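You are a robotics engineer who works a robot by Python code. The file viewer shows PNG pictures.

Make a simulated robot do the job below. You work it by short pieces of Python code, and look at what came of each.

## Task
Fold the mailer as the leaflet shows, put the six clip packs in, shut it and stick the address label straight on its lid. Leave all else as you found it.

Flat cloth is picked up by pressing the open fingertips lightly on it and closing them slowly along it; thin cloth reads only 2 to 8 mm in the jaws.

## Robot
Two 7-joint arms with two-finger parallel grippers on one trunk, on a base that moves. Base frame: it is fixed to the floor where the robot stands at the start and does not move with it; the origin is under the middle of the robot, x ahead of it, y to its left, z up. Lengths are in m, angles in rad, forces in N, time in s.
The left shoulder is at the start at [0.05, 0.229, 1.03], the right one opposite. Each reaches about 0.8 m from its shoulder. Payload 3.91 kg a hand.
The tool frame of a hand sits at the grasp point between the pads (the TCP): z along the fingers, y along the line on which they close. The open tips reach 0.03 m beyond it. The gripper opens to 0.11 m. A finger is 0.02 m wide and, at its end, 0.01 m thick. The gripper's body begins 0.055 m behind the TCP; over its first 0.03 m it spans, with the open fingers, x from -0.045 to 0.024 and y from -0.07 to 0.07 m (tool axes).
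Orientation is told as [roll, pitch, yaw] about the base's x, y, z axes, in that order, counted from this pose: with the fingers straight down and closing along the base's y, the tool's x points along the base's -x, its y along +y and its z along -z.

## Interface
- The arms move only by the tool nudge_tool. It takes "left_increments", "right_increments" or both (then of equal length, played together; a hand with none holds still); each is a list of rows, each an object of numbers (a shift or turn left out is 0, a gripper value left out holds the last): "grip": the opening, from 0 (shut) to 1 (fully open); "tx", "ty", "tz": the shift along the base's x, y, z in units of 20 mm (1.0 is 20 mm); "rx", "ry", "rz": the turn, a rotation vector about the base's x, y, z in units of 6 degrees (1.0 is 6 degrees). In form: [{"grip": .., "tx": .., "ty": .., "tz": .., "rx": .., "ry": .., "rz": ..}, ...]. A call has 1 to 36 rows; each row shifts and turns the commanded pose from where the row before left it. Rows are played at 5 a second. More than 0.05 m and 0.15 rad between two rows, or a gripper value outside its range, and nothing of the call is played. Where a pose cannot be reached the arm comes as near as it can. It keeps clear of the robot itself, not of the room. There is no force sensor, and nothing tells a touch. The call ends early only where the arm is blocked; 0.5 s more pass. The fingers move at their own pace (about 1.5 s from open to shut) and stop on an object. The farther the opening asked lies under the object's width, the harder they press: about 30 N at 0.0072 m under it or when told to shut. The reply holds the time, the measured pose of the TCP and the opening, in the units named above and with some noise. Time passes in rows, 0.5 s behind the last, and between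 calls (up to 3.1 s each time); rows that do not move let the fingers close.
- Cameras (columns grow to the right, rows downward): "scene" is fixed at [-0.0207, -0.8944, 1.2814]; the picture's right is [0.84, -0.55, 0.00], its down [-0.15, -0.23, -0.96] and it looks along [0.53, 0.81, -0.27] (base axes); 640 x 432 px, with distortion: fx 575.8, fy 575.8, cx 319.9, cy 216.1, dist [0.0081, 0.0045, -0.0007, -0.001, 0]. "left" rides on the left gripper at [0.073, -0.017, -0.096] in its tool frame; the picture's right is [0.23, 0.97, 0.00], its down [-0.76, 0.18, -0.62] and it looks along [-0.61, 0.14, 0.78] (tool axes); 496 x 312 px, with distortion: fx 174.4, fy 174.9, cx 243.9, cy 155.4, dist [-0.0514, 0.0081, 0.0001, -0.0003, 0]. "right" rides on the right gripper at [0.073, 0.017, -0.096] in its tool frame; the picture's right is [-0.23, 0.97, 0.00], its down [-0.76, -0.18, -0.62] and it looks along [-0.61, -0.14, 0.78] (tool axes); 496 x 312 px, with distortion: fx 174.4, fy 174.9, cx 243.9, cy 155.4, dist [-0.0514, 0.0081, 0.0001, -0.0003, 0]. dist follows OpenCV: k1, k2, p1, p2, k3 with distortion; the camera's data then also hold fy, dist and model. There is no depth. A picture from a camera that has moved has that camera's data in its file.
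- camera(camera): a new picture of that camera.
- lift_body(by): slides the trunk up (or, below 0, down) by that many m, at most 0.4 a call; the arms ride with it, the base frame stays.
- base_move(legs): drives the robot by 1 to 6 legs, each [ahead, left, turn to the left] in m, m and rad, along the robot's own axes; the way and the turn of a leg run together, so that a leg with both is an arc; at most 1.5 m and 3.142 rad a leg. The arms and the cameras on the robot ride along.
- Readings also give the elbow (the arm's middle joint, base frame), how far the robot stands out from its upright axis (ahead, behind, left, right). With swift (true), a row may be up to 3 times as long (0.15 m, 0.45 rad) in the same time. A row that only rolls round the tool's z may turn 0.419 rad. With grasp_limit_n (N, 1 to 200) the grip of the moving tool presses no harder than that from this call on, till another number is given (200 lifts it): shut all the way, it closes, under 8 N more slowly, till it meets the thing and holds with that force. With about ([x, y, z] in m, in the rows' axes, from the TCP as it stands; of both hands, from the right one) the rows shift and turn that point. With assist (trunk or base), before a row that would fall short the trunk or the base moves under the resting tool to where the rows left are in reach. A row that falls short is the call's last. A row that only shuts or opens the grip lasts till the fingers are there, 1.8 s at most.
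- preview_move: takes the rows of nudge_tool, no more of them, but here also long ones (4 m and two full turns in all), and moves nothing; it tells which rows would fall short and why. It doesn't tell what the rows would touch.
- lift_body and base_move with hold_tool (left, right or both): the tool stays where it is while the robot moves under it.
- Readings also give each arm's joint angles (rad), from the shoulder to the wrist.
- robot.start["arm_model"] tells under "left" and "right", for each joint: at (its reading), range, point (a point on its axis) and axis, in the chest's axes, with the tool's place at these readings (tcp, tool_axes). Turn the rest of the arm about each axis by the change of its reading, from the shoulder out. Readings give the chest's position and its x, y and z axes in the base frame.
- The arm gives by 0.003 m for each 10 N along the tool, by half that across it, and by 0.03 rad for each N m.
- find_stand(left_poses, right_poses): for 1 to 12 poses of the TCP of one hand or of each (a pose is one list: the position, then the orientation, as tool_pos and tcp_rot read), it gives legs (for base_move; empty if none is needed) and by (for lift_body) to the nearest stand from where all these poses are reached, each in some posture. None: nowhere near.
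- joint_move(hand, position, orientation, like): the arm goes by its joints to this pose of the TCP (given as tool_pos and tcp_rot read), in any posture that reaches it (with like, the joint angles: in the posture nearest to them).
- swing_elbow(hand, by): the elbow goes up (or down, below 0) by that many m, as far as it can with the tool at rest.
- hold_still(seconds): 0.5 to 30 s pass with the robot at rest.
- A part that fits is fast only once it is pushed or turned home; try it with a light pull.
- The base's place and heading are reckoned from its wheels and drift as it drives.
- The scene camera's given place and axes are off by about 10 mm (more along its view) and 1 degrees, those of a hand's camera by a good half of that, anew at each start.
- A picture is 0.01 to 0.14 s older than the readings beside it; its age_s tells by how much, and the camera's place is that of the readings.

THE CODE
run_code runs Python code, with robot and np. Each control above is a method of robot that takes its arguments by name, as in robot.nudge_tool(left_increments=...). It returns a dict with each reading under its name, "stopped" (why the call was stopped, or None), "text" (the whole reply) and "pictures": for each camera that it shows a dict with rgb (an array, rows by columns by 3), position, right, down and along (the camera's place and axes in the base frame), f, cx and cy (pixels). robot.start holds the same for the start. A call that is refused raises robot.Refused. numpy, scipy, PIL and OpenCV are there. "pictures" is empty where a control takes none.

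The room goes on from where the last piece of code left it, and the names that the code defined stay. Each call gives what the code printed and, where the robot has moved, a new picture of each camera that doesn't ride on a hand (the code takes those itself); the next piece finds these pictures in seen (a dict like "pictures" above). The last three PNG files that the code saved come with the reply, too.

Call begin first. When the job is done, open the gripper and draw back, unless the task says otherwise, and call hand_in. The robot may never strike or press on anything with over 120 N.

Request:
begin()

```text
The code runs in /workdir/runs/start0.
time_s: 0.0
left_tool_pos: [0.4463, 0.084, 1.0472]
left_tcp_rot: [0.0, 0.0, 0.002]
left_width: 0.1101
left_joint angles: [1.85, 0.403, -1.283, 1.513, -1.318, 1.972, -1.943]
left_elbow: [0.3286, 0.3312, 1.1157]
right_tool_pos: [0.369, -0.2436, 1.0617]
right_tcp_rot: [0.0, 0.001, 0.001]
right_width: 0.1102
right_joint angles: [-0.297, 2.389, 0.686, 1.897, -0.763, 1.524, -2.424]
right_elbow: [0.1347, -0.4319, 1.2516]
trunk travel left (down, up): [-0.25, 0.253]
robot x, y, heading: [0.0015, -0.001, 0.0]
stands out: [0.493, 0.295, 0.401, 0.506]
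chest position: [-0.0019, -0.0006, 1.0298]
chest axes: [[1.0, 0.0, 0.0], [0.0, 1.0, 0.0], [0.0, 0.0, 1.0]]
at 0 s; pictures: scene
```

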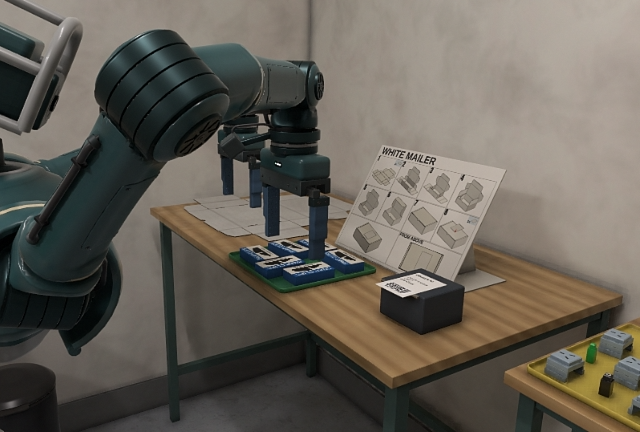

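```python
from PIL import Image
import cv2, json
def save(p,name,scale=2):
    im=Image.fromarray(p['rgb']); im=im.resize((int(im.width*scale),int(im.height*scale)),Image.LANCZOS); im.save(name)
r=robot.camera(camera='left'); pl=r['pictures']['left']; save(pl,'l.png')
r=robot.camera(camera='right'); pr=r['pictures']['right']; save(pr,'r.png')
ps=robot.start['pictures']['scene']; save(ps,'s.png',2.5)
print(r['text'])
print({k:v for k,v in pl.items() if k!='rgb'})
print(robot.start['arm_model'])
print([x for x in dir(robot) if not x.startswith('_')])
```

```text
taken
{'position': array([0.3761, 0.07  , 1.1426]), 'right': array([-0.2267,  0.974 , -0.0024]), 'down': array([0.7622, 0.1789, 0.6222]), 'along': array([ 0.6063,  0.1392, -0.7829]), 'f': 174.4, 'cx': 243.9, 'cy': 155.4, 'fy': 174.9, 'dist': array([-0.0514,  0.0081,  0.0001, -0.0003,  0.    ]), 'model': 'radial', 'age_s': 0.07}
{'left': {'at': [1.84935, 0.40352, -1.28352, 1.5125, -1.31755, 1.97152, -1.94308], 'range': [[-1.15192, 2.96706], [-0.40143, 2.56563], [-2.56563, 2.56563], [0.03491, 2.51327], [-2.86234, 2.86234], [-2.00713, 2.00713], [-3.00197, 3.00197]], 'point': [[0.05, 0.1646, 0.0], [0.05, 0.229, 0.0], [0.1322, 0.2655, 0.0235], [0.3298, 0.3331, 0.0859], [0.3793, 0.2596, 0.128], [0.4477, 0.0847, 0.2076], [0.4477, 0.0847, 0.1526]], 'axis': [[0.0, -1.0, 0.0], [-0.275, 0.0, 0.9614], [-0.8842, -0.3927, -0.2529], [0.3707, -0.2606, -0.8914], [-0.3352, 0.8576, -0.3901], [0.9314, 0.364, -0.0001], [0.0001, 0.0001, 1.0]], 'slides': [False, False, False, False, False, False, False], 'tcp': [0.4477, 0.0847, 0.0176], 'tool_axes': [[-1.0, -0.0002, 0.0001], [-0.0002, 1.0, -0.0001], [-0.0001, -0.0001, -1.0]]}, 'right': {'at': [-0.29723, 2.3897, 0.68557, 1.89647, -0.76341, 1.52402, -2.42461], 'range': [[-1.15192, 2.96706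], [-0.40143, 2.56563], [-2.56563, 2.56563], [0.03491, 2.51327], [-2.86234, 2.86234], [-2.00713, 2.00713], [-3.00197, 3.00197]], 'point': [[0.05, -0.1646, 0.0], [0.05, -0.229, 0.0], [0.0699, -0.2925, 0.065], [0.1337, -0.4315, 0.2202], [0.2155, -0.3784, 0.2302], [0.3691, -0.2445, 0.2207], [0.3691, -0.2444, 0.1657]], 'axis': [[0.0, -1.0, 0.0], [-0.9561, 0.0, 0.2929], [0.214, -0.683, 0.6984], [-0.4504, 0.5654, 0.6909], [0.7528, 0.6566, -0.0466], [-0.6573, 0.7536, 0.0005], [-0.0003, 0.0004, -1.0]], 'slides': [False, False, False, False, False, False, False], 'tcp': [0.369, -0.2444, 0.0307], 'tool_axes': [[-1.0, -0.0003, 0.0003], [-0.0003, 1.0, 0.0004], [-0.0003, 0.0004, -1.0]]}}
['Refused', 'start']
at 0 s; pictures: l.png, r.png, s.png
```

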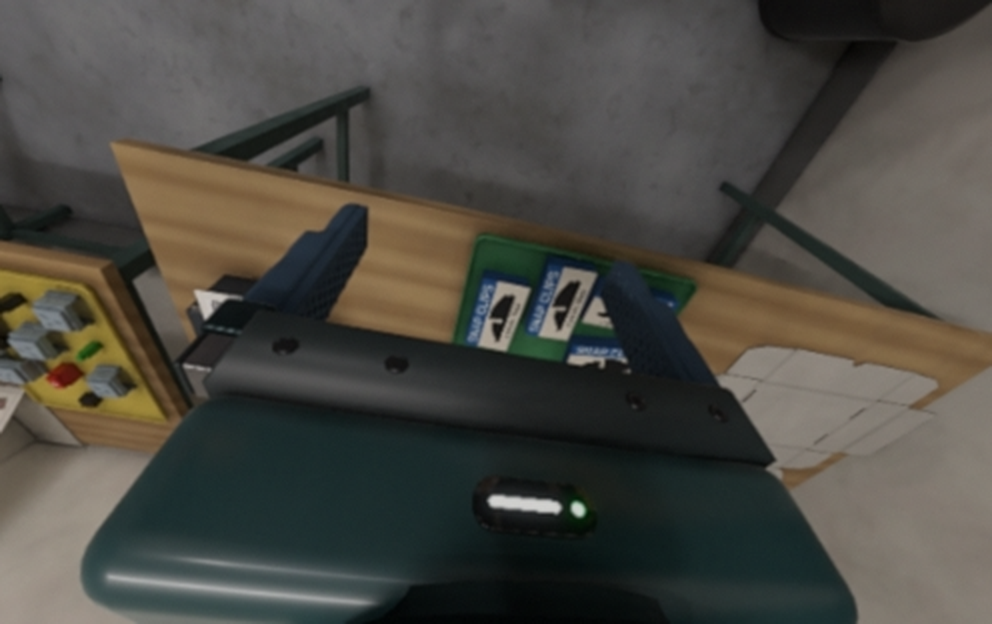

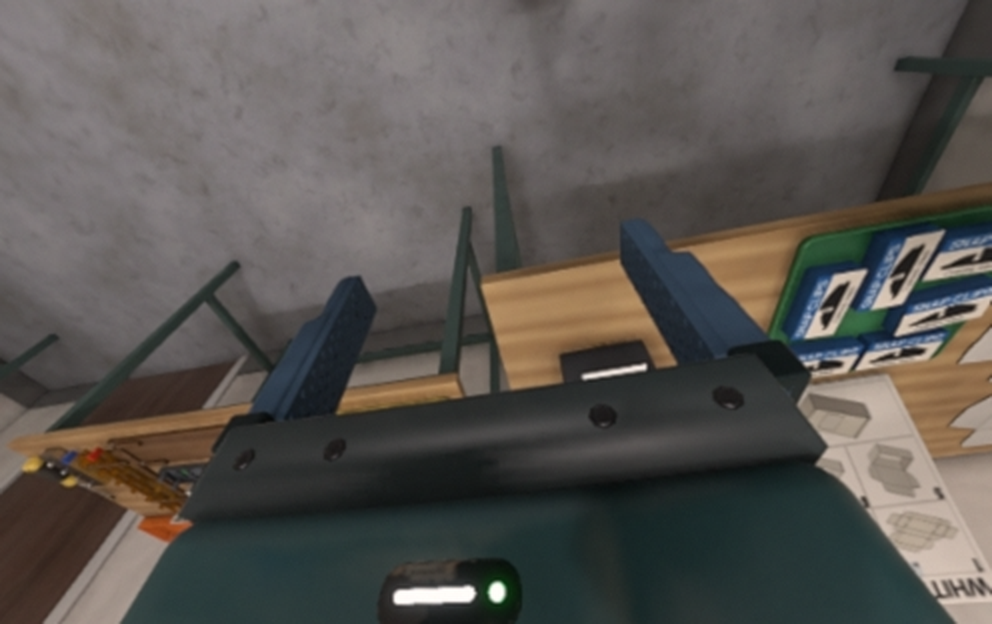

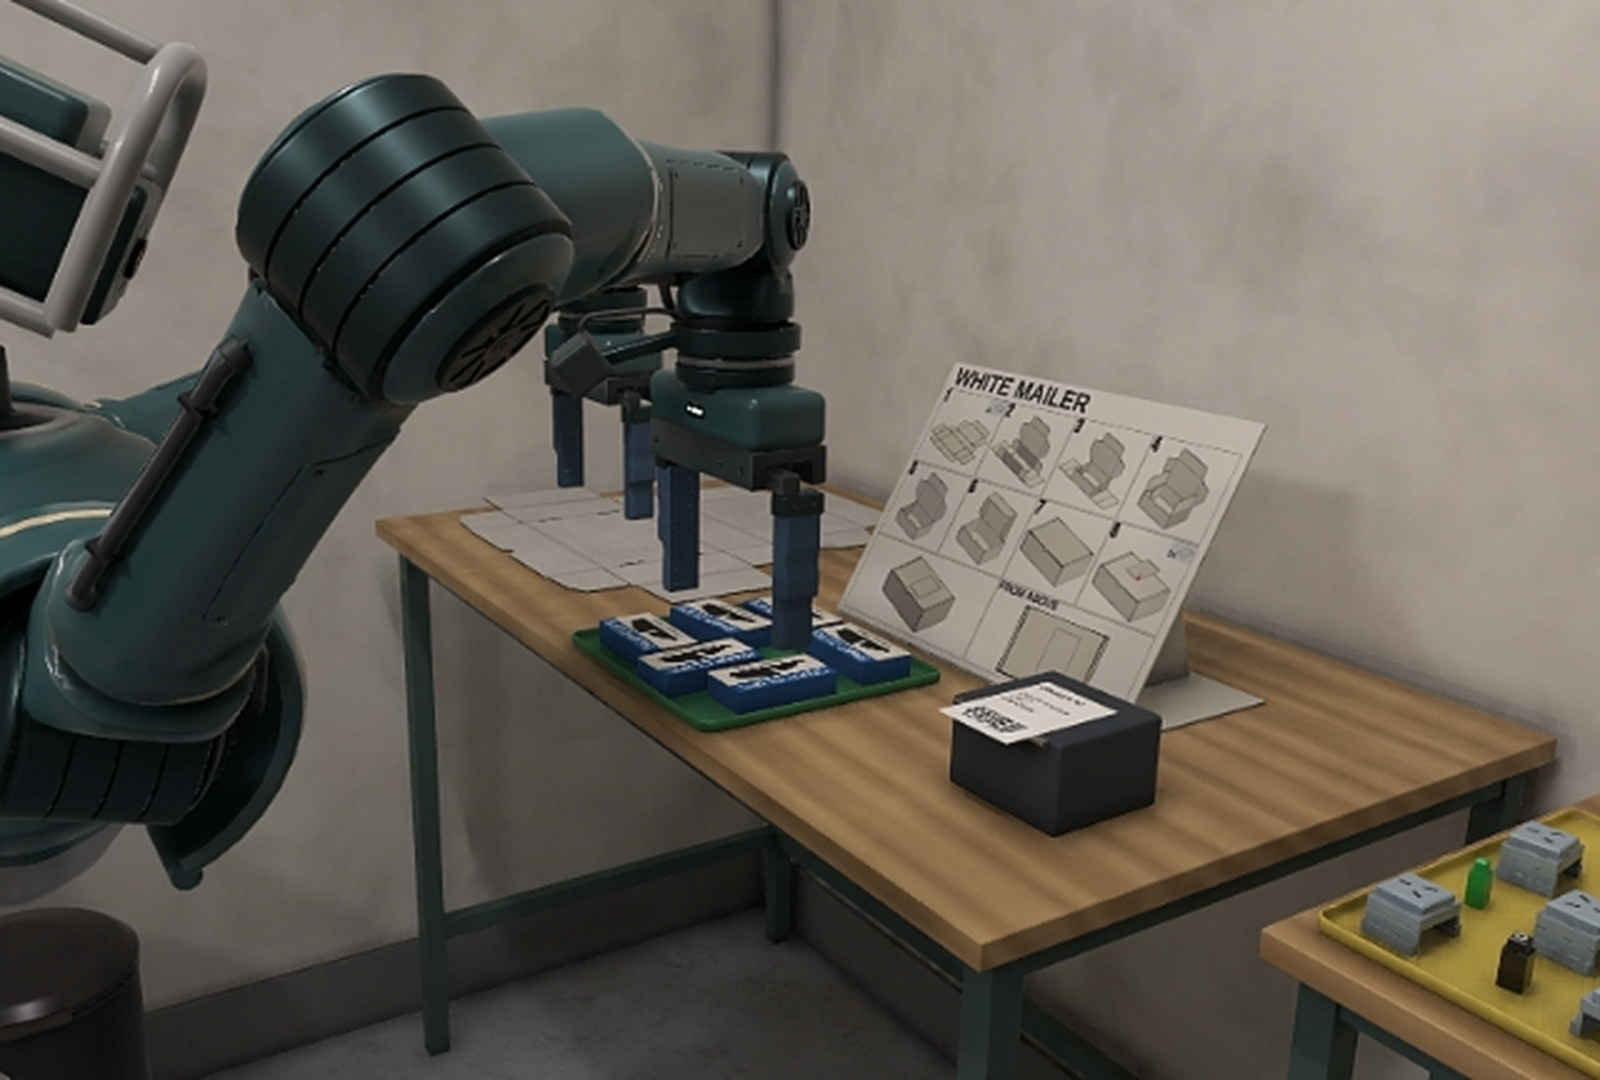

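```python
from scipy.spatial.transform import Rotation as Rot
np.set_printoptions(precision=4,suppress=True)
R0=np.diag([-1.,1,-1])
def rpy2R(rpy): return Rot.from_euler('xyz',rpy).as_matrix()@R0
def R2rpy(R): return Rot.from_matrix(R@R0.T).as_euler('xyz')
def Kof(p): return np.array([[p['f'],0,p['cx']],[0,p.get('fy',p['f']),p['cy']],[0,0,1.]])
def Rc(p): return np.array([p['right'],p['down'],p['along']])
def ray(p,uv):
    n=cv2.undistortPointsIter(np.array([[uv]],float),Kof(p),np.array(p['dist'],float),None,None,(3,50,1e-9))[0,0]
    d=Rc(p).T@np.array([n[0],n[1],1.]); return np.array(p['position']),d/np.linalg.norm(d)
def onz(p,uv,z):
    o,d=ray(p,uv); return o+d*(z-o[2])/d[2]
def proj(p,X):
    X=np.atleast_2d(np.array(X,float)); c=(X-p['position'])@Rc(p).T
    x=c[:,0]/c[:,2]; y=c[:,1]/c[:,2]; k1,k2,p1,p2,k3=p['dist']; r2=x*x+y*y
    f=1+k1*r2+k2*r2*r2+k3*r2**3
    xd=x*f+2*p1*x*y+p2*(r2+2*x*x); yd=y*f+p1*(r2+2*y*y)+2*p2*x*y
    return np.stack([p['f']*xd+p['cx'],p.get('fy',p['f'])*yd+p['cy']],1)
def tri(obs):
    A=np.zeros((3,3));b=np.zeros(3)
    for p,uv in obs:
        o,d=ray(p,uv);M=np.eye(3)-np.outer(d,d);A+=M;b+=M@o
    X=np.linalg.solve(A,b)
    return X,[float(np.linalg.norm(np.cross(X-ray(p,uv)[0],ray(p,uv)[1]))) for p,uv in obs]
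S=lambda u,v,s:((u+.5)/s-.5,(v+.5)/s-.5)
print(tri([(ps,S(984,946,2.5)),(pr,S(483,281,2)),(pl,S(114,143,2))]))
print(tri([(ps,S(705,727,2.5)),(pr,S(803,238,2)),(pl,S(478,236,2))]))
print(r.keys())
for n,uv in dict(c1=(984,946),c2=(377,522),c3=(1555,738),ml=(462,517),ml2=(600,592),tray=(575,632),tray2=(938,675),lf=(840,608),lf2=(1140,720),bx=(1055,833)).items():
    print(n,onz(ps,S(*uv,2.5),0.85))
```

```text
(array([ 0.528 , -0.2809,  0.787 ]), [0.007955928575191151, 0.01012120518270316, 0.005670711791156012])
(array([0.541 , 0.0946, 0.8013]), [0.011882194145547224, 0.011687155437043824, 0.002712768581281979])
dict_keys(['stopped', 'text', 'taken', 'pictures'])
c1 [ 0.4516 -0.356   0.85  ]
c2 [0.453  0.7383 0.85  ]
c3 [ 0.9958 -0.3666  0.85  ]
ml [0.5443 0.7066 0.85  ]
ml2 [0.5541 0.3509 0.85  ]
tray [0.4831 0.2541 0.85  ]
tray2 [ 0.6914 -0.0118  0.85  ]
lf [0.7241 0.1799 0.85  ]
lf2 [ 0.7616 -0.173   0.85  ]
bx [ 0.5776 -0.2769  0.85  ]
at 0 s; pictures: none, as the robot has not moved
```

```python
for n,uv in dict(c1=(984,946),c2=(377,522),c3=(1555,738),ml=(462,517),ml2=(600,592),ml3=(868,540),tray=(575,632),tray2=(938,675),lf=(840,608),lf2=(1140,720),bx=(1055,833)).items():
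    print(n,onz(ps,S(*uv,2.5),0.79))
ST={'last':robot.start}
def upd(r):
    if 'left_tool_pos' in r: ST['last']=r
    return r
def pose(h):
    r=ST['last']; return np.array(r[h+'_tool_pos'],float),rpy2R(r[h+'_tcp_rot'])
def status():
    r=ST['last']
    for h in ('left','right'):
        print(h,np.array(r[h+'_tool_pos']),np.degrees(r[h+'_tcp_rot']).round(1),'w',r[h+'_width'],'q',r[h+'_joint angles'],'elb',r[h+'_elbow'])
    print('t',r['time_s'],'stopped',r.get('stopped'),'base',r['robot x, y, heading'],'chest',r['chest position'])
def seg_rows(p0,R0_,p1,R1,step=0.03,astep=0.12,n=None):
    dp=np.array(p1)-p0; rv=Rot.from_matrix(R1@R0_.T).as_rotvec()
    if n is None: n=max(1,int(np.ceil(max(np.linalg.norm(dp)/step,np.linalg.norm(rv)/astep)-1e-9)))
    d=dp/n/0.02; a=np.degrees(rv)/n/6
    return [dict(tx=float(d[0]),ty=float(d[1]),tz=float(d[2]),rx=float(a[0]),ry=float(a[1]),rz=float(a[2])) for i in range(n)]
print(robot.start.keys())
p0,Ra=pose('left')
rows=seg_rows(p0,Ra,[0.62,0.12,1.08],rpy2R([0,-0.65,0]))
r=robot.preview_move(left_increments=rows); print(r['text'])
```

```text
c1 [ 0.5173 -0.2811  0.79  ]
c2 [0.5189 0.9654 0.79  ]
c3 [ 1.1371 -0.2932  0.79  ]
ml [0.6229 0.9293 0.79  ]
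ml2 [0.634  0.5241 0.79  ]
ml3 [1.0142 0.5369 0.79  ]
tray [0.5532 0.4138 0.79  ]
tray2 [0.7905 0.111  0.79  ]
lf [0.8277 0.3293 0.79  ]
lf2 [ 0.8704 -0.0727  0.79  ]
bx [ 0.6608 -0.1911  0.79  ]
dict_keys(['stopped', 'text', 'time_s', 'left_tool_pos', 'left_tcp_rot', 'left_width', 'left_joint angles', 'left_elbow', 'right_tool_pos', 'right_tcp_rot', 'right_width', 'right_joint angles', 'right_elbow', 'trunk travel left (down, up)', 'robot x, y, heading', 'stands out', 'chest position', 'chest axes', 'pictures', 'arm_model'])
every row is in reach
at 0 s; pictures: scene
```

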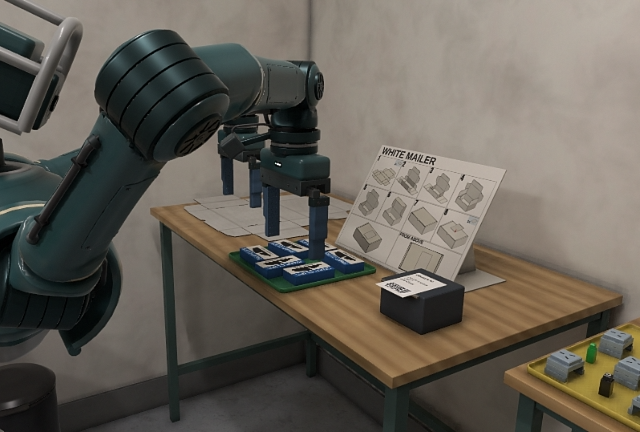

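```python
def play(L=None,Rr=None,**kw):
    n=max(len(L or []),len(Rr or []))
    if L is not None: L=L+[{}]*(n-len(L))
    if Rr is not None: Rr=Rr+[{}]*(n-len(Rr))
    for i in range(0,n,36):
        a={}
        if L is not None: a['left_increments']=L[i:i+36]
        if Rr is not None: a['right_increments']=Rr[i:i+36]
        r=upd(robot.nudge_tool(**a,**kw))
        if r['stopped']: print('STOPPED',r['stopped']); break
    return r
def goto(h,p=None,R=None,step=0.03,astep=0.12,grip=None,**kw):
    p0,Ra=pose(h)
    if p is None: p=p0
    if R is None: R=Ra
    R=np.array(R)
    if R.shape==(3,): R=rpy2R(R)
    rows=seg_rows(p0,Ra,p,R,step,astep)
    if grip is not None: rows[0]['grip']=grip
    return play(L=rows if h=='left' else None,Rr=rows if h=='right' else None,**kw)
def cam(c):
    return robot.camera(camera=c)['pictures'][c]
def show(p,name,scale=2,flip=False,crop=None):
    im=Image.fromarray(p['rgb'])
    if crop: im=im.crop(crop)
    im=im.resize((int(im.width*scale),int(im.height*scale)),Image.LANCZOS)
    if flip: im=im.rotate(180)
    im.save(name)
r=goto('left',[0.62,0.12,1.08],[0,-0.65,0]); print(r['text'])
pl2=cam('left'); show(pl2,'l.png',3,True)
```

```text
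time_s: 1.9
left_tool_pos: [0.6219, 0.1191, 1.0799]
left_tcp_rot: [0.007, -0.651, -0.007]
left_width: 0.1101
left_joint angles: [1.981, 0.417, -1.566, 1.295, -1.761, 1.426, -2.253]
left_elbow: [0.3188, 0.3353, 1.1452]
right_tool_pos: [0.3691, -0.2436, 1.0617]
right_tcp_rot: [0.0, 0.001, 0.001]
right_width: 0.1102
right_joint angles: [-0.298, 2.389, 0.684, 1.897, -0.764, 1.522, -2.424]
right_elbow: [0.1306, -0.4321, 1.2524]
left joints allow a turn about the tool's z of: [0.698, -5.76]
trunk travel left (down, up): [-0.25, 0.253]
robot x, y, heading: [0.0015, -0.001, 0.0]
stands out: [0.648, 0.295, 0.399, 0.506]
chest position: [-0.0001, -0.0001, 1.0307]
chest axes: [[1.0, 0.0, 0.0], [0.0, 1.0, 0.0], [0.0, 0.0, 1.0]]
at 2 s; pictures: scene, l.png
```

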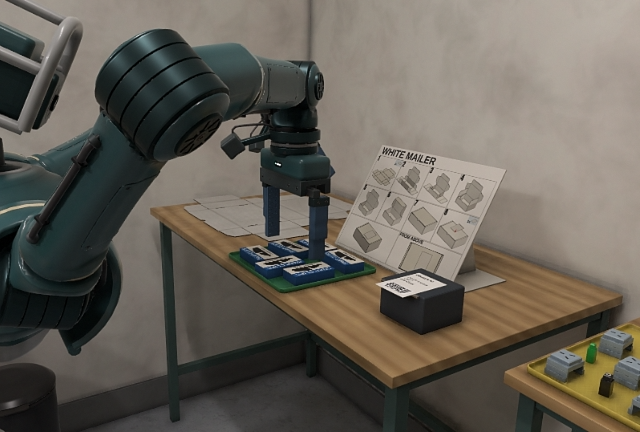

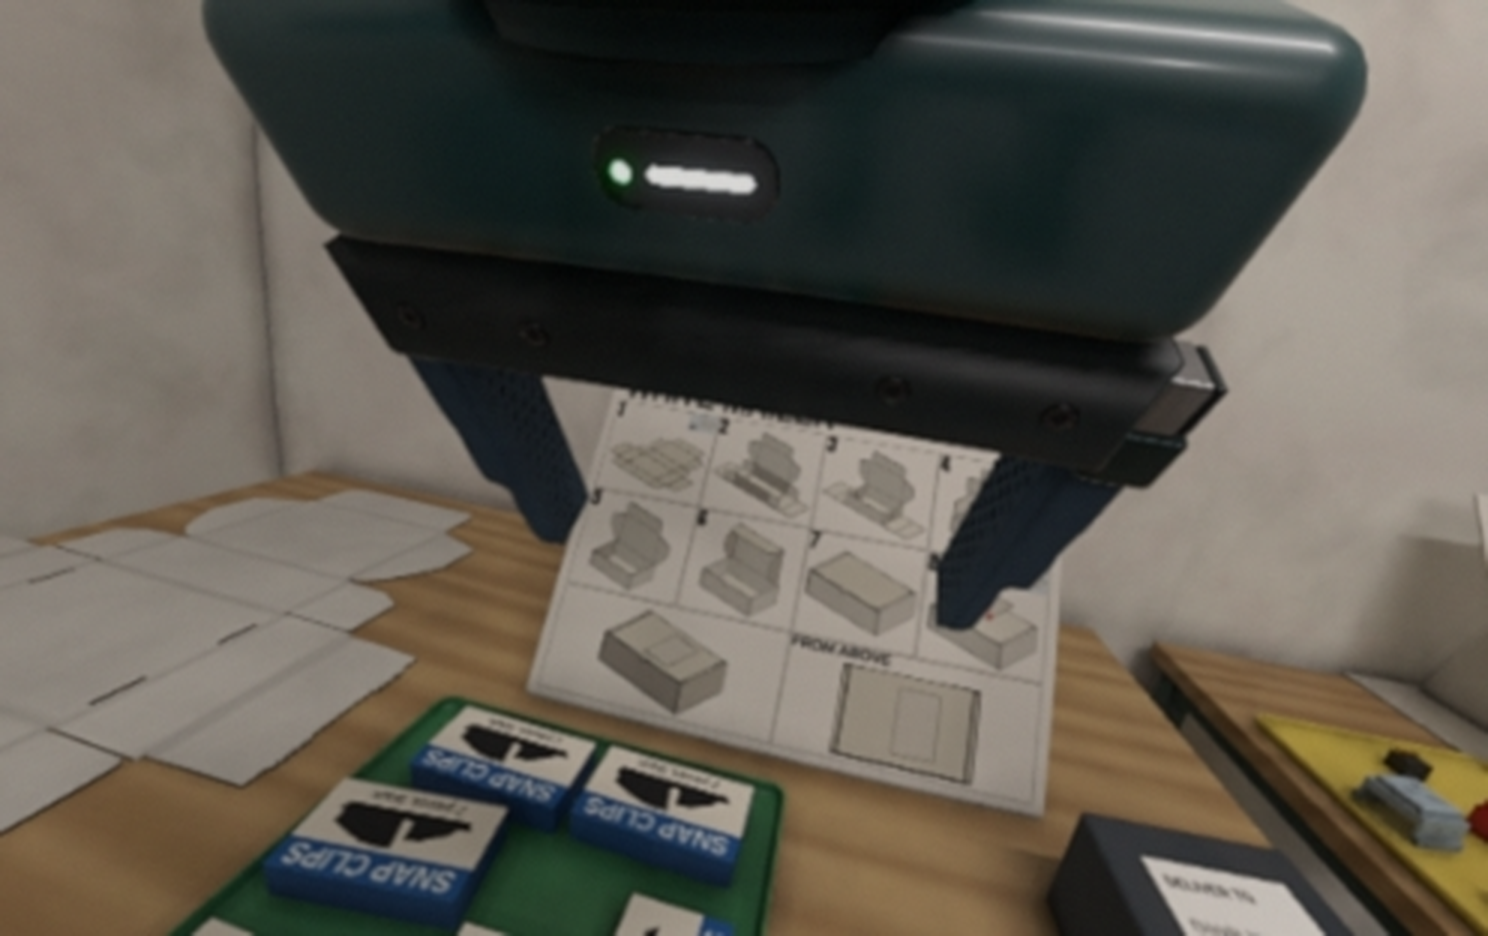

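```python
F=lambda U,V,s:(496-(U+.5)/s-.5,312-(V+.5)/s-.5)
print('BL',tri([(ps,S(839,609,2.5)),(pl2,F(528,690,3))]))
print('p1 ',tri([(ps,S(948,397,2.5)),(pl2,F(622,409,3))]))
print('p3 ',tri([(ps,S(1079,427,2.5)),(pl2,F(831,444,3))]))
print('p4 ',tri([(ps,S(1156,444,2.5)),(pl2,F(945,464,3))]))
print('p7 ',tri([(ps,S(1041,508,2.5)),(pl2,F(815,540,3))]))
print('p5 ',tri([(ps,S(912,468,2.5)),(pl2,F(597,497,3))]))
print('BR',onz(pl2,F(1043,813,3),0.795))
```

```text
BL (array([0.8248, 0.3134, 0.8006]), [0.010098145130155315, 0.010098145130155516])
p1  (array([0.9394, 0.2912, 1.022 ]), [0.005202091833087414, 0.005202091833087086])
p3  (array([0.9519, 0.1051, 1.019 ]), [0.005456471063754831, 0.005456471063754464])
p4  (array([0.9549, 0.0082, 1.0182]), [0.0049027901826605245, 0.004902790182660382])
p7  (array([0.9092, 0.1049, 0.9453]), [0.006635472721415187, 0.006635472721414974])
p5  (array([0.8947, 0.2902, 0.9515]), [0.0066708503521016455, 0.006670850352101754])
BR [ 0.8486 -0.099   0.795 ]
at 2 s; pictures: none, as the robot has not moved
```

```python
r=upd(robot.base_move(legs=[[0.12,0,0]])); status()
nrm=np.array([-0.885,-0.055,0.462]); nrm/=np.linalg.norm(nrm)
CAMOFF={'left':np.array([0.073,-0.017,-0.096]),'right':np.array([0.073,0.017,-0.096])}
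def viewpose(h,target,dist,rpy,off=20):
    R=rpy2R(rpy)
    s=1 if h=='left' else -1
    d=np.array([-np.sin(np.radians(off)),0.09*s,np.cos(np.radians(off))]); d/=np.linalg.norm(d)
    c=np.array(target)-R@d*dist
    return c-R@CAMOFF[h],R
def clear(p,R):
    tips=[p+R@np.array([sx*0.01,sy*0.065,0.03]) for sx in(-1,1) for sy in (-1,1)]
    return min((t-np.array([0.95,0.105,1.019]))@nrm for t in tips)
p,R=viewpose('left',[0.925,0.20,0.985],0.175,[0,-0.85,0]); print(p,clear(p,R))
r=goto('left',p,R); status()
pa=cam('left'); show(pa,'l.png',5,True,crop=(120,0,380,190))
```

```text
left [0.7421 0.1188 1.0791] [  0.4 -37.3  -0.4] w 0.1101 q [1.981, 0.419, -1.566, 1.299, -1.763, 1.426, -2.251] elb [0.4421, 0.3364, 1.1441]
right [ 0.4885 -0.2447  1.0602] [0.  0.1 0.1] w 0.1102 q [-0.298, 2.389, 0.684, 1.897, -0.764, 1.522, -2.424] elb [0.2542, -0.4319, 1.2478]
t 3.4 stopped None base [0.1194, 0.0008, -0.005] chest [0.1205, 0.0015, 1.0302]
[0.8829 0.2013 1.0398] 0.02864944146759184
left [0.8827 0.2005 1.0394] [  0.2 -49.   -0.1] w 0.1101 q [1.801, 0.305, -1.573, 0.723, -1.857, 1.005, -2.641] elb [0.465, 0.3029, 1.1008]
right [ 0.4889 -0.2447  1.0604] [0.  0.1 0.1] w 0.1102 q [-0.298, 2.389, 0.684, 1.897, -0.764, 1.522, -2.424] elb [0.2542, -0.4319, 1.2478]
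t 5.3 stopped None base [0.1199, 0.0008, -0.005] chest [0.1209, 0.0016, 1.0303]
at 5 s; pictures: scene, l.png
```

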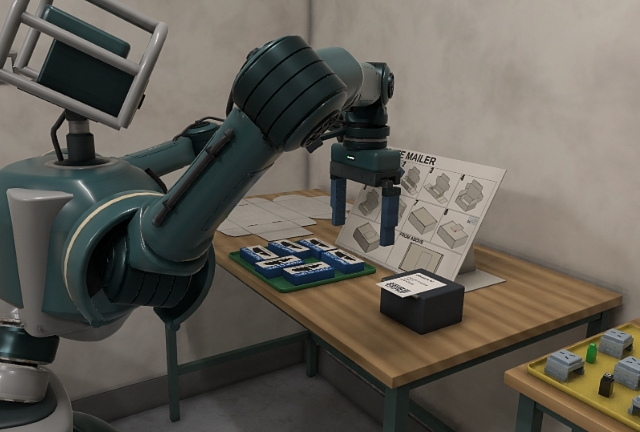

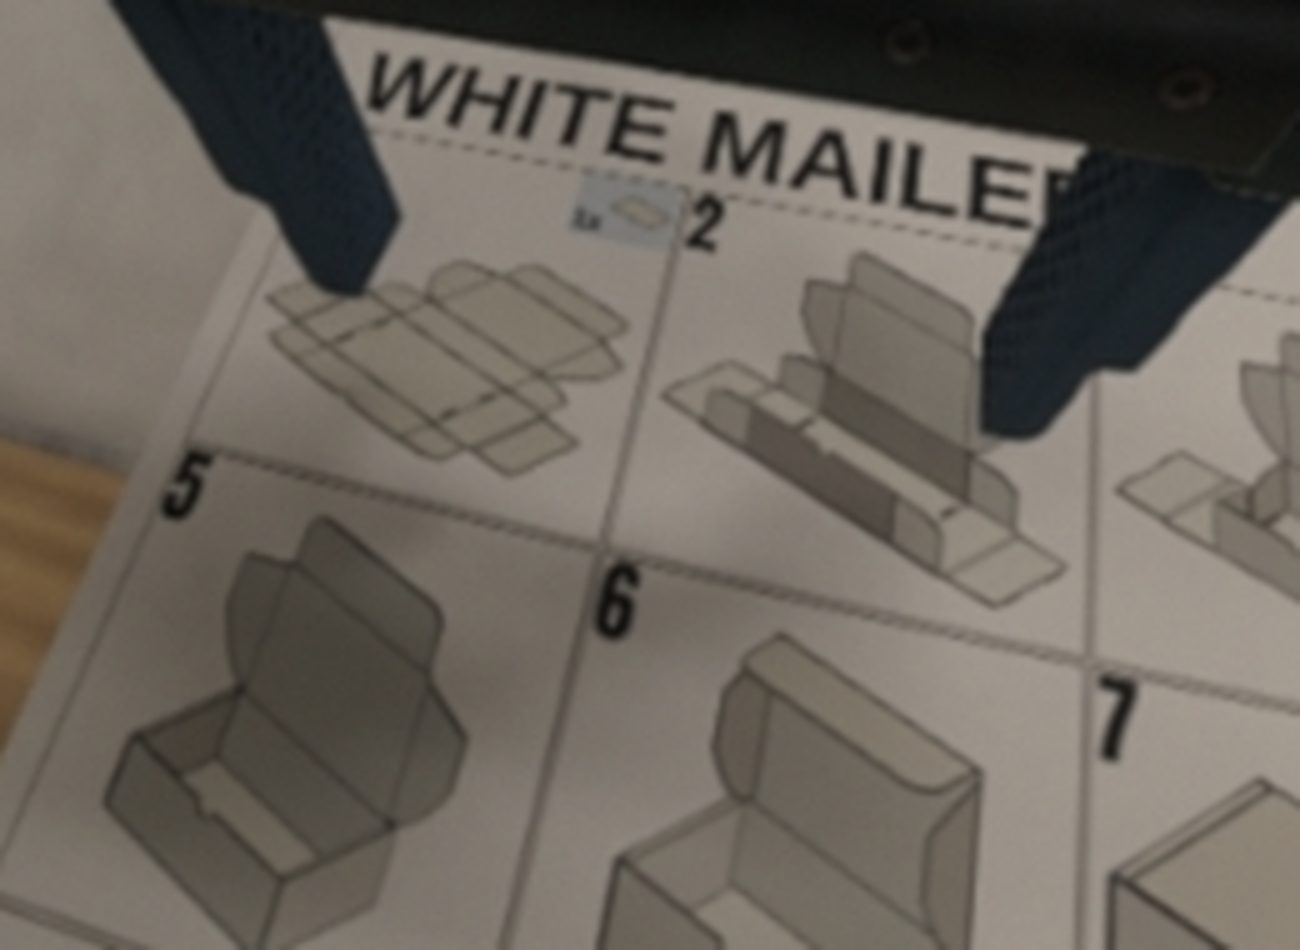

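```python
p,R=viewpose('left',[0.93,0.03,0.975],0.18,[0,-0.85,0]); print(p,clear(p,R))
r=goto('left',p,R)
pb=cam('left'); show(pb,'a.png',5,True,crop=(120,0,380,190))
p,R=viewpose('left',[0.885,0.02,0.89],0.19,[0,-0.75,0]); print(p,clear(p,R))
r=goto('left',p,R)
pc=cam('left'); show(pc,'b.png',5,True,crop=(120,0,380,190))
p,R=viewpose('left',[0.875,0.2,0.89],0.19,[0,-0.75,0]); print(p,clear(p,R))
r=goto('left',p,R); status()
pd=cam('left'); show(pd,'c.png',5,True,crop=(120,0,380,190))
```

```text
[0.8833 0.0309 1.0316] 0.03392175499895547
[0.8353 0.02   0.9555] 0.041735786885522444
[0.8253 0.2    0.9555] 0.04068562619864387
left [0.8264 0.1991 0.9564] [  0.1 -42.7  -0.1] w 0.1101 q [1.756, 0.513, -1.682, 1.164, -1.909, 1.038, -2.37] elb [0.4447, 0.3618, 1.0767]
right [ 0.4889 -0.2449  1.0603] [0.1 0.1 0.1] w 0.1102 q [-0.297, 2.389, 0.686, 1.894, -0.763, 1.525, -2.426] elb [0.2553, -0.429, 1.2496]
t 10.2 stopped None base [0.1199, 0.0008, -0.005] chest [0.1215, 0.0002, 1.0282]
at 10 s; pictures: scene, a.png, b.png, c.png
```

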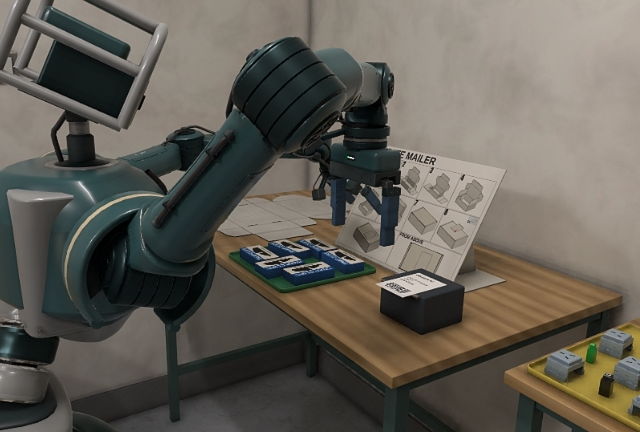

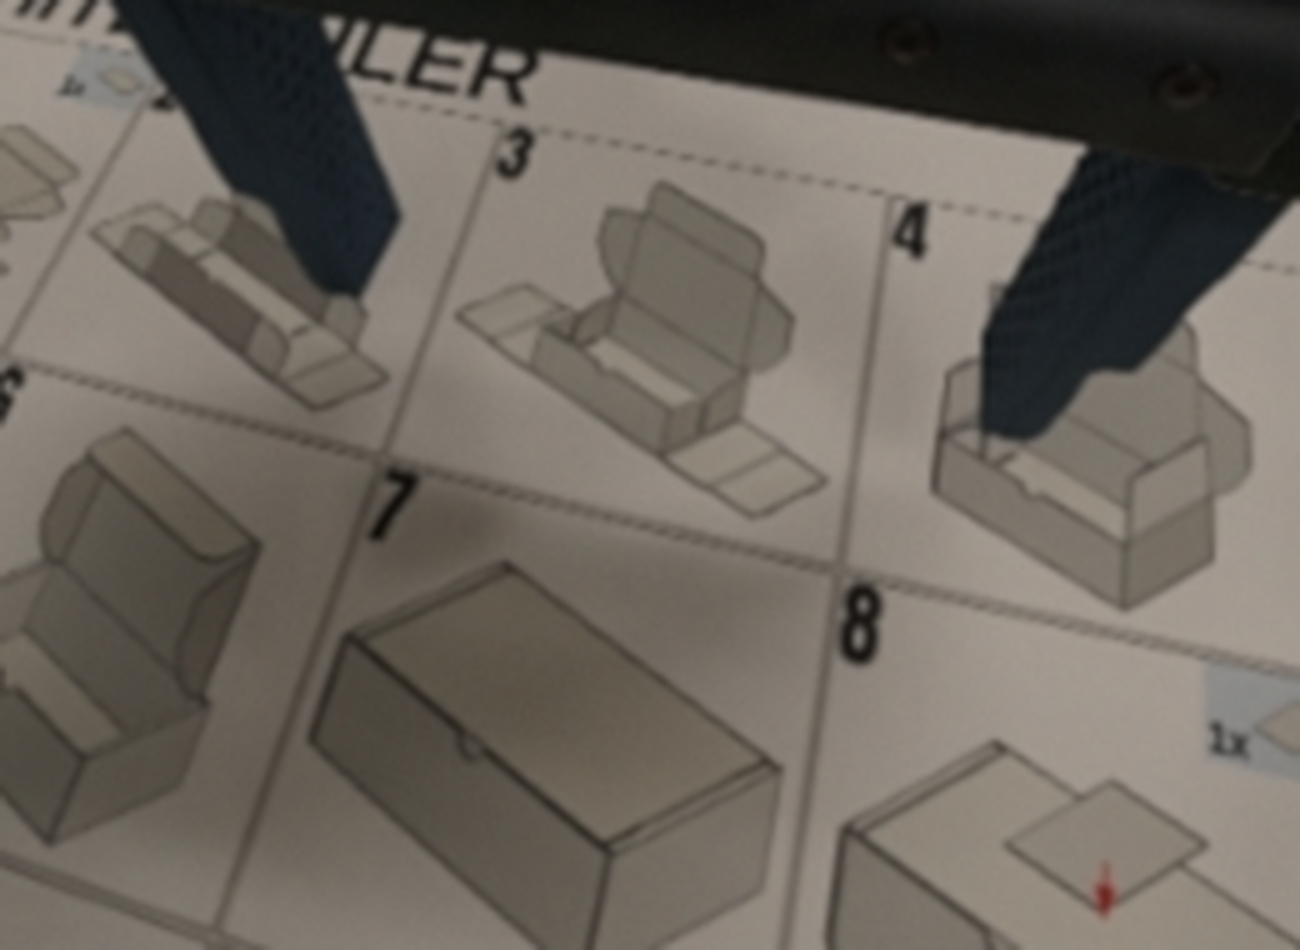

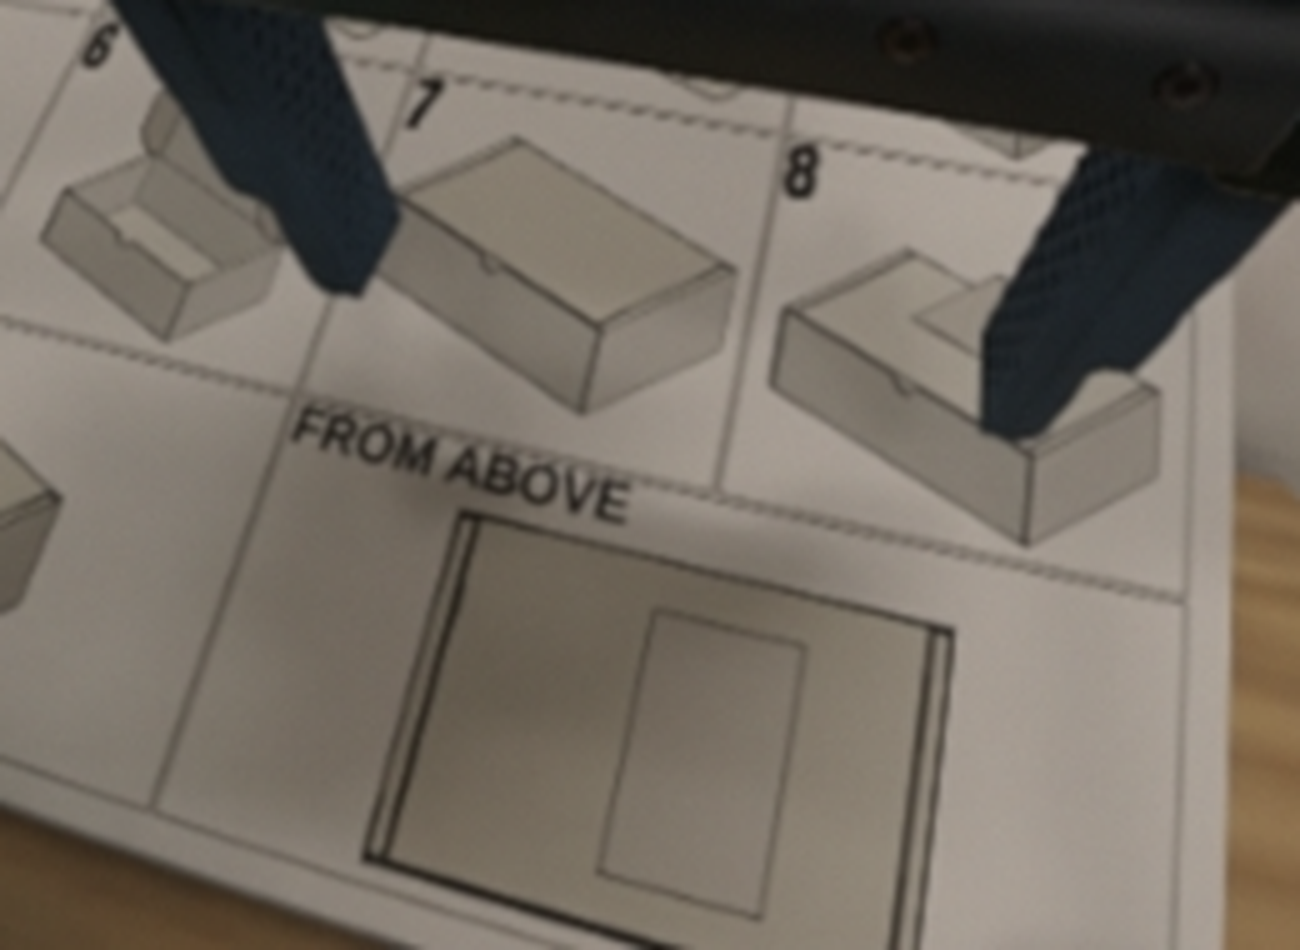

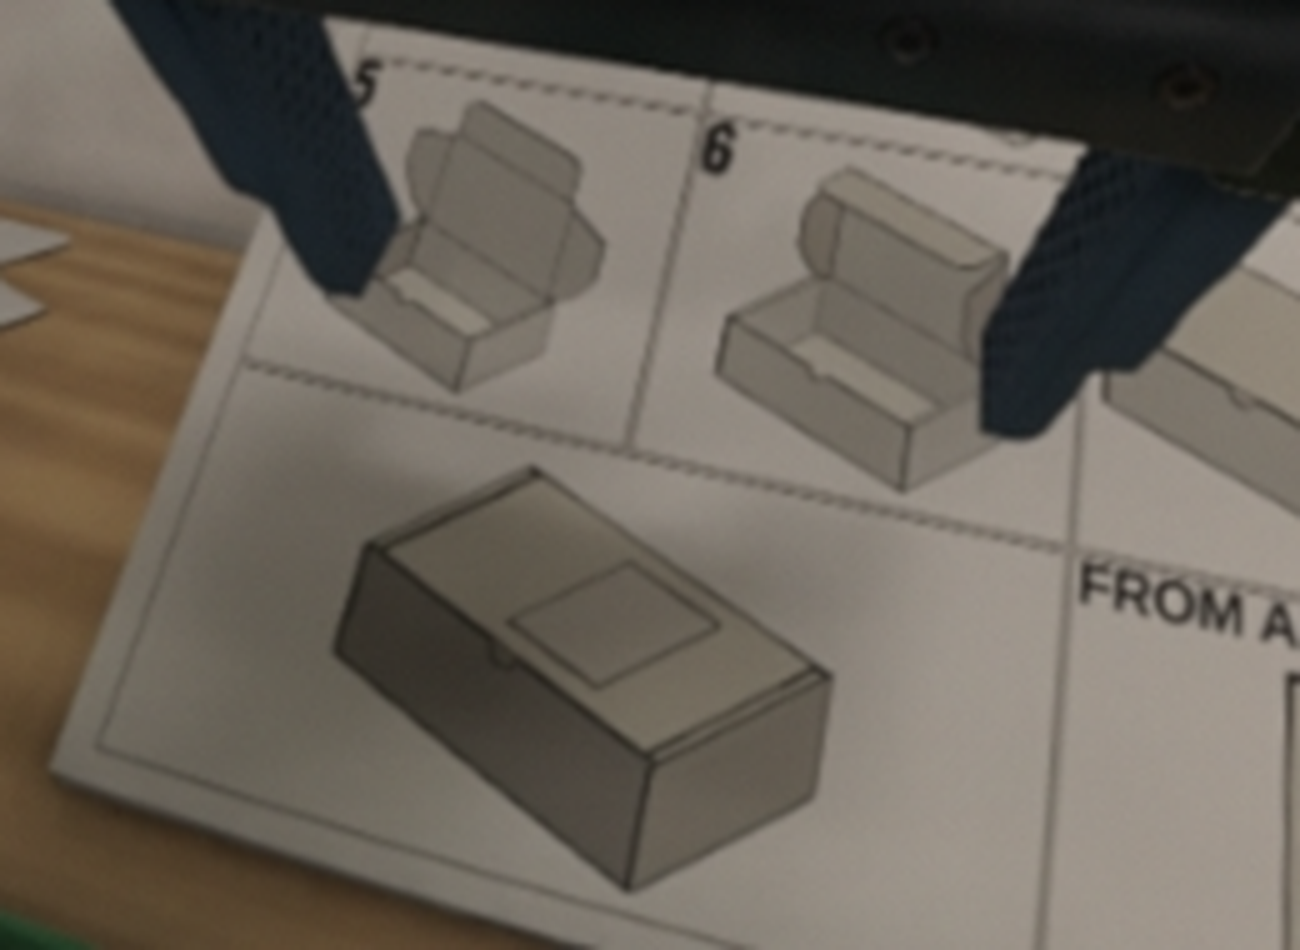

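```python
r=goto('left',[0.70,0.22,1.08],[0,-0.3,0])
r=goto('left',[0.66,0.62,1.12],[0,-0.0,0]); status()
pe=cam('left'); show(pe,'a.png',3,True)
```

```text
left [0.682  0.4031 1.0999] [-0.2 -9.2 -0.1] w 0.1101 q [2.037, 0.728, -1.511, 0.85, -1.567, 1.918, -3.012] elb [0.3895, 0.4199, 1.1411]
right [ 0.4889 -0.2447  1.0603] [0.  0.1 0.1] w 0.1102 q [-0.298, 2.389, 0.684, 1.899, -0.764, 1.522, -2.424] elb [0.2562, -0.4327, 1.2509]
t 13.5 stopped None base [0.1199, 0.0008, -0.005] chest [0.1214, 0.0003, 1.0316]
at 14 s; pictures: scene, a.png
```

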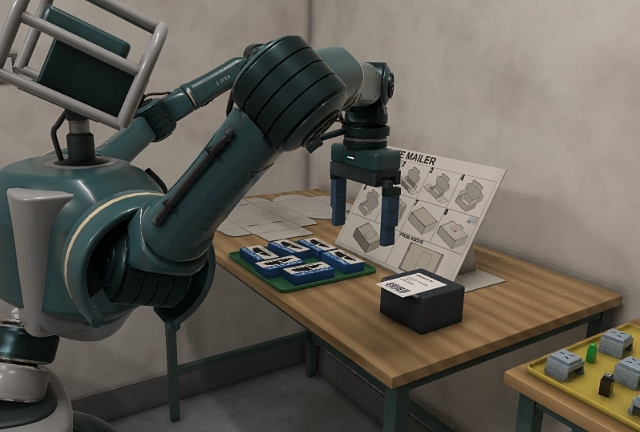

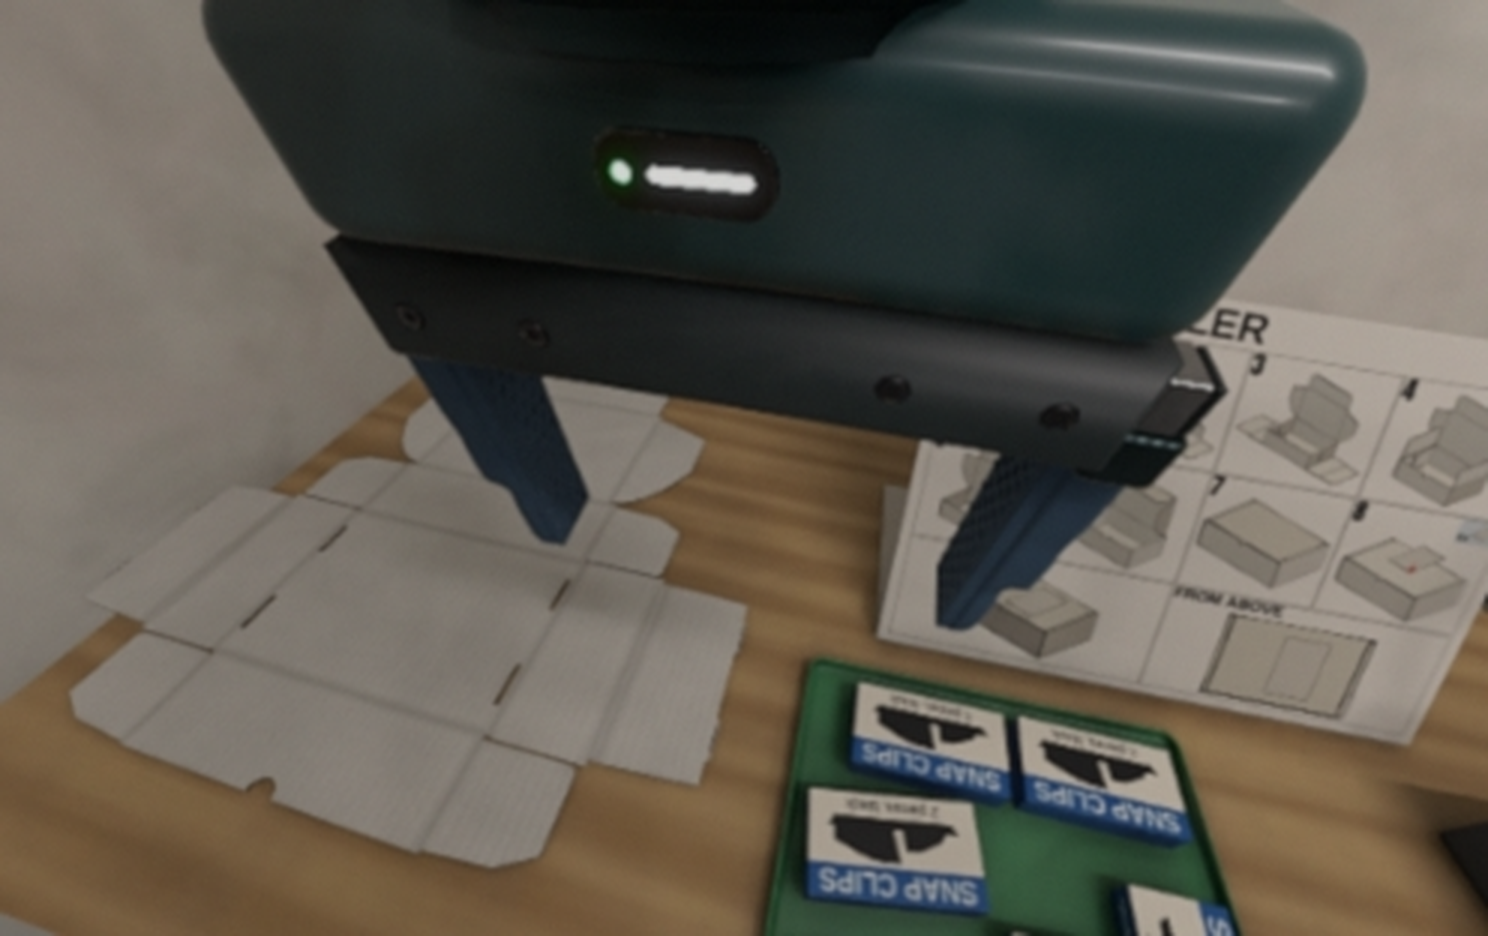

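```python
print(r['text'])
for n,uv in dict(bb1=(230,985),bb1b=(230,1075),bb2=(700,960),bb2b=(700,880),leg=(437,1052),leg2=(775,940)).items():
    print(n,onz(ps,S(*uv,2.5),0.0))
print('bin',[onz(ps,S(50,950,2.5),z) for z in (0.3,0.4,0.5)])
print(tri([(ps,S(50,965,2.5)),(pl,S(870,-20,2))]))
r=goto('left',[0.45,0.42,1.15],[0,0,1.4]); print(r['text'])
pf=cam('left'); show(pf,'a.png',3,True)
```

```text
time_s: 13.5
left_tool_pos: [0.682, 0.4031, 1.0999]
left_tcp_rot: [-0.004, -0.161, -0.002]
left_width: 0.1101
left_joint angles: [2.037, 0.728, -1.511, 0.85, -1.567, 1.918, -3.012]
left_elbow: [0.3895, 0.4199, 1.1411]
left hand out of reach, approached as far as the arm can: row 7 (row 7: joint 7 at its end (1 is at the shoulder); short by 0.018 m and 0.017 rad)
right_tool_pos: [0.4889, -0.2447, 1.0603]
right_tcp_rot: [0.0, 0.001, 0.001]
right_width: 0.1102
right_joint angles: [-0.298, 2.389, 0.684, 1.899, -0.764, 1.522, -2.424]
right_elbow: [0.2562, -0.4327, 1.2509]
left joints allow a turn about the tool's z of: [0.0, -5.934]
trunk travel left (down, up): [-0.251, 0.252]
robot x, y, heading: [0.1199, 0.0008, -0.005]
stands out: [0.596, 0.295, 0.48, 0.506]
chest position: [0.1214, 0.0003, 1.0316]
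chest axes: [[1.0, -0.0002, -0.0001], [0.0002, 1.0, 0.0], [0.0001, 0.0, 1.0]]
bb1 [0.3181 1.2658 0.    ]
bb1b [0.2672 1.0298 0.    ]
bb2 [0.9698 0.924  0.    ]
bb2b [1.0976 1.1526 0.    ]
leg [0.5304 0.9205 0.    ]
leg2 [1.1036 0.9088 0.    ]
bin [array([0.0686, 0.9648, 0.3   ]), array([0.0595, 0.7754, 0.4   ]), array([0.0504, 0.5859, 0.5   ])]
(array([0.0943, 0.6861, 0.3972]), [0.04971460151660842, 0.049714601516608455])
time_s: 16.2
left_tool_pos: [0.475, 0.4184, 1.1452]
left_tcp_rot: [-0.01, -0.01, 1.272]
left_width: 0.1101
left_joint angles: [2.958, 1.033, -2.431, 1.525, -1.012, 2.011, -1.539]
left_elbow: [0.2177, 0.4876, 1.1946]
left hand out of reach, approached as far as the arm can: row 11 (row 11: joint 1, 6 at its end (1 is at the shoulder); short by 0.003 m and 0.017 rad)
right_tool_pos: [0.489, -0.2449, 1.0602]
right_tcp_rot: [0.0, 0.001, 0.001]
right_width: 0.1102
right_joint angles: [-0.298, 2.389, 0.686, 1.897, -0.764, 1.524, -2.424]
right_elbow: [0.2536, -0.432, 1.2516]
left joints allow a turn about the tool's z of: [1.396, -4.538]
trunk travel left (down, up): [-0.251, 0.252]
robot x, y, heading: [0.1199, 0.0008, -0.005]
stands out: [0.425, 0.295, 0.556, 0.506]
chest position: [0.1214, 0.0002, 1.0313]
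chest axes: [[1.0, -0.0003, -0.0001], [0.0003, 1.0, 0.0001], [0.0001, -0.0001, 1.0]]
at 16 s; pictures: scene, a.png
```

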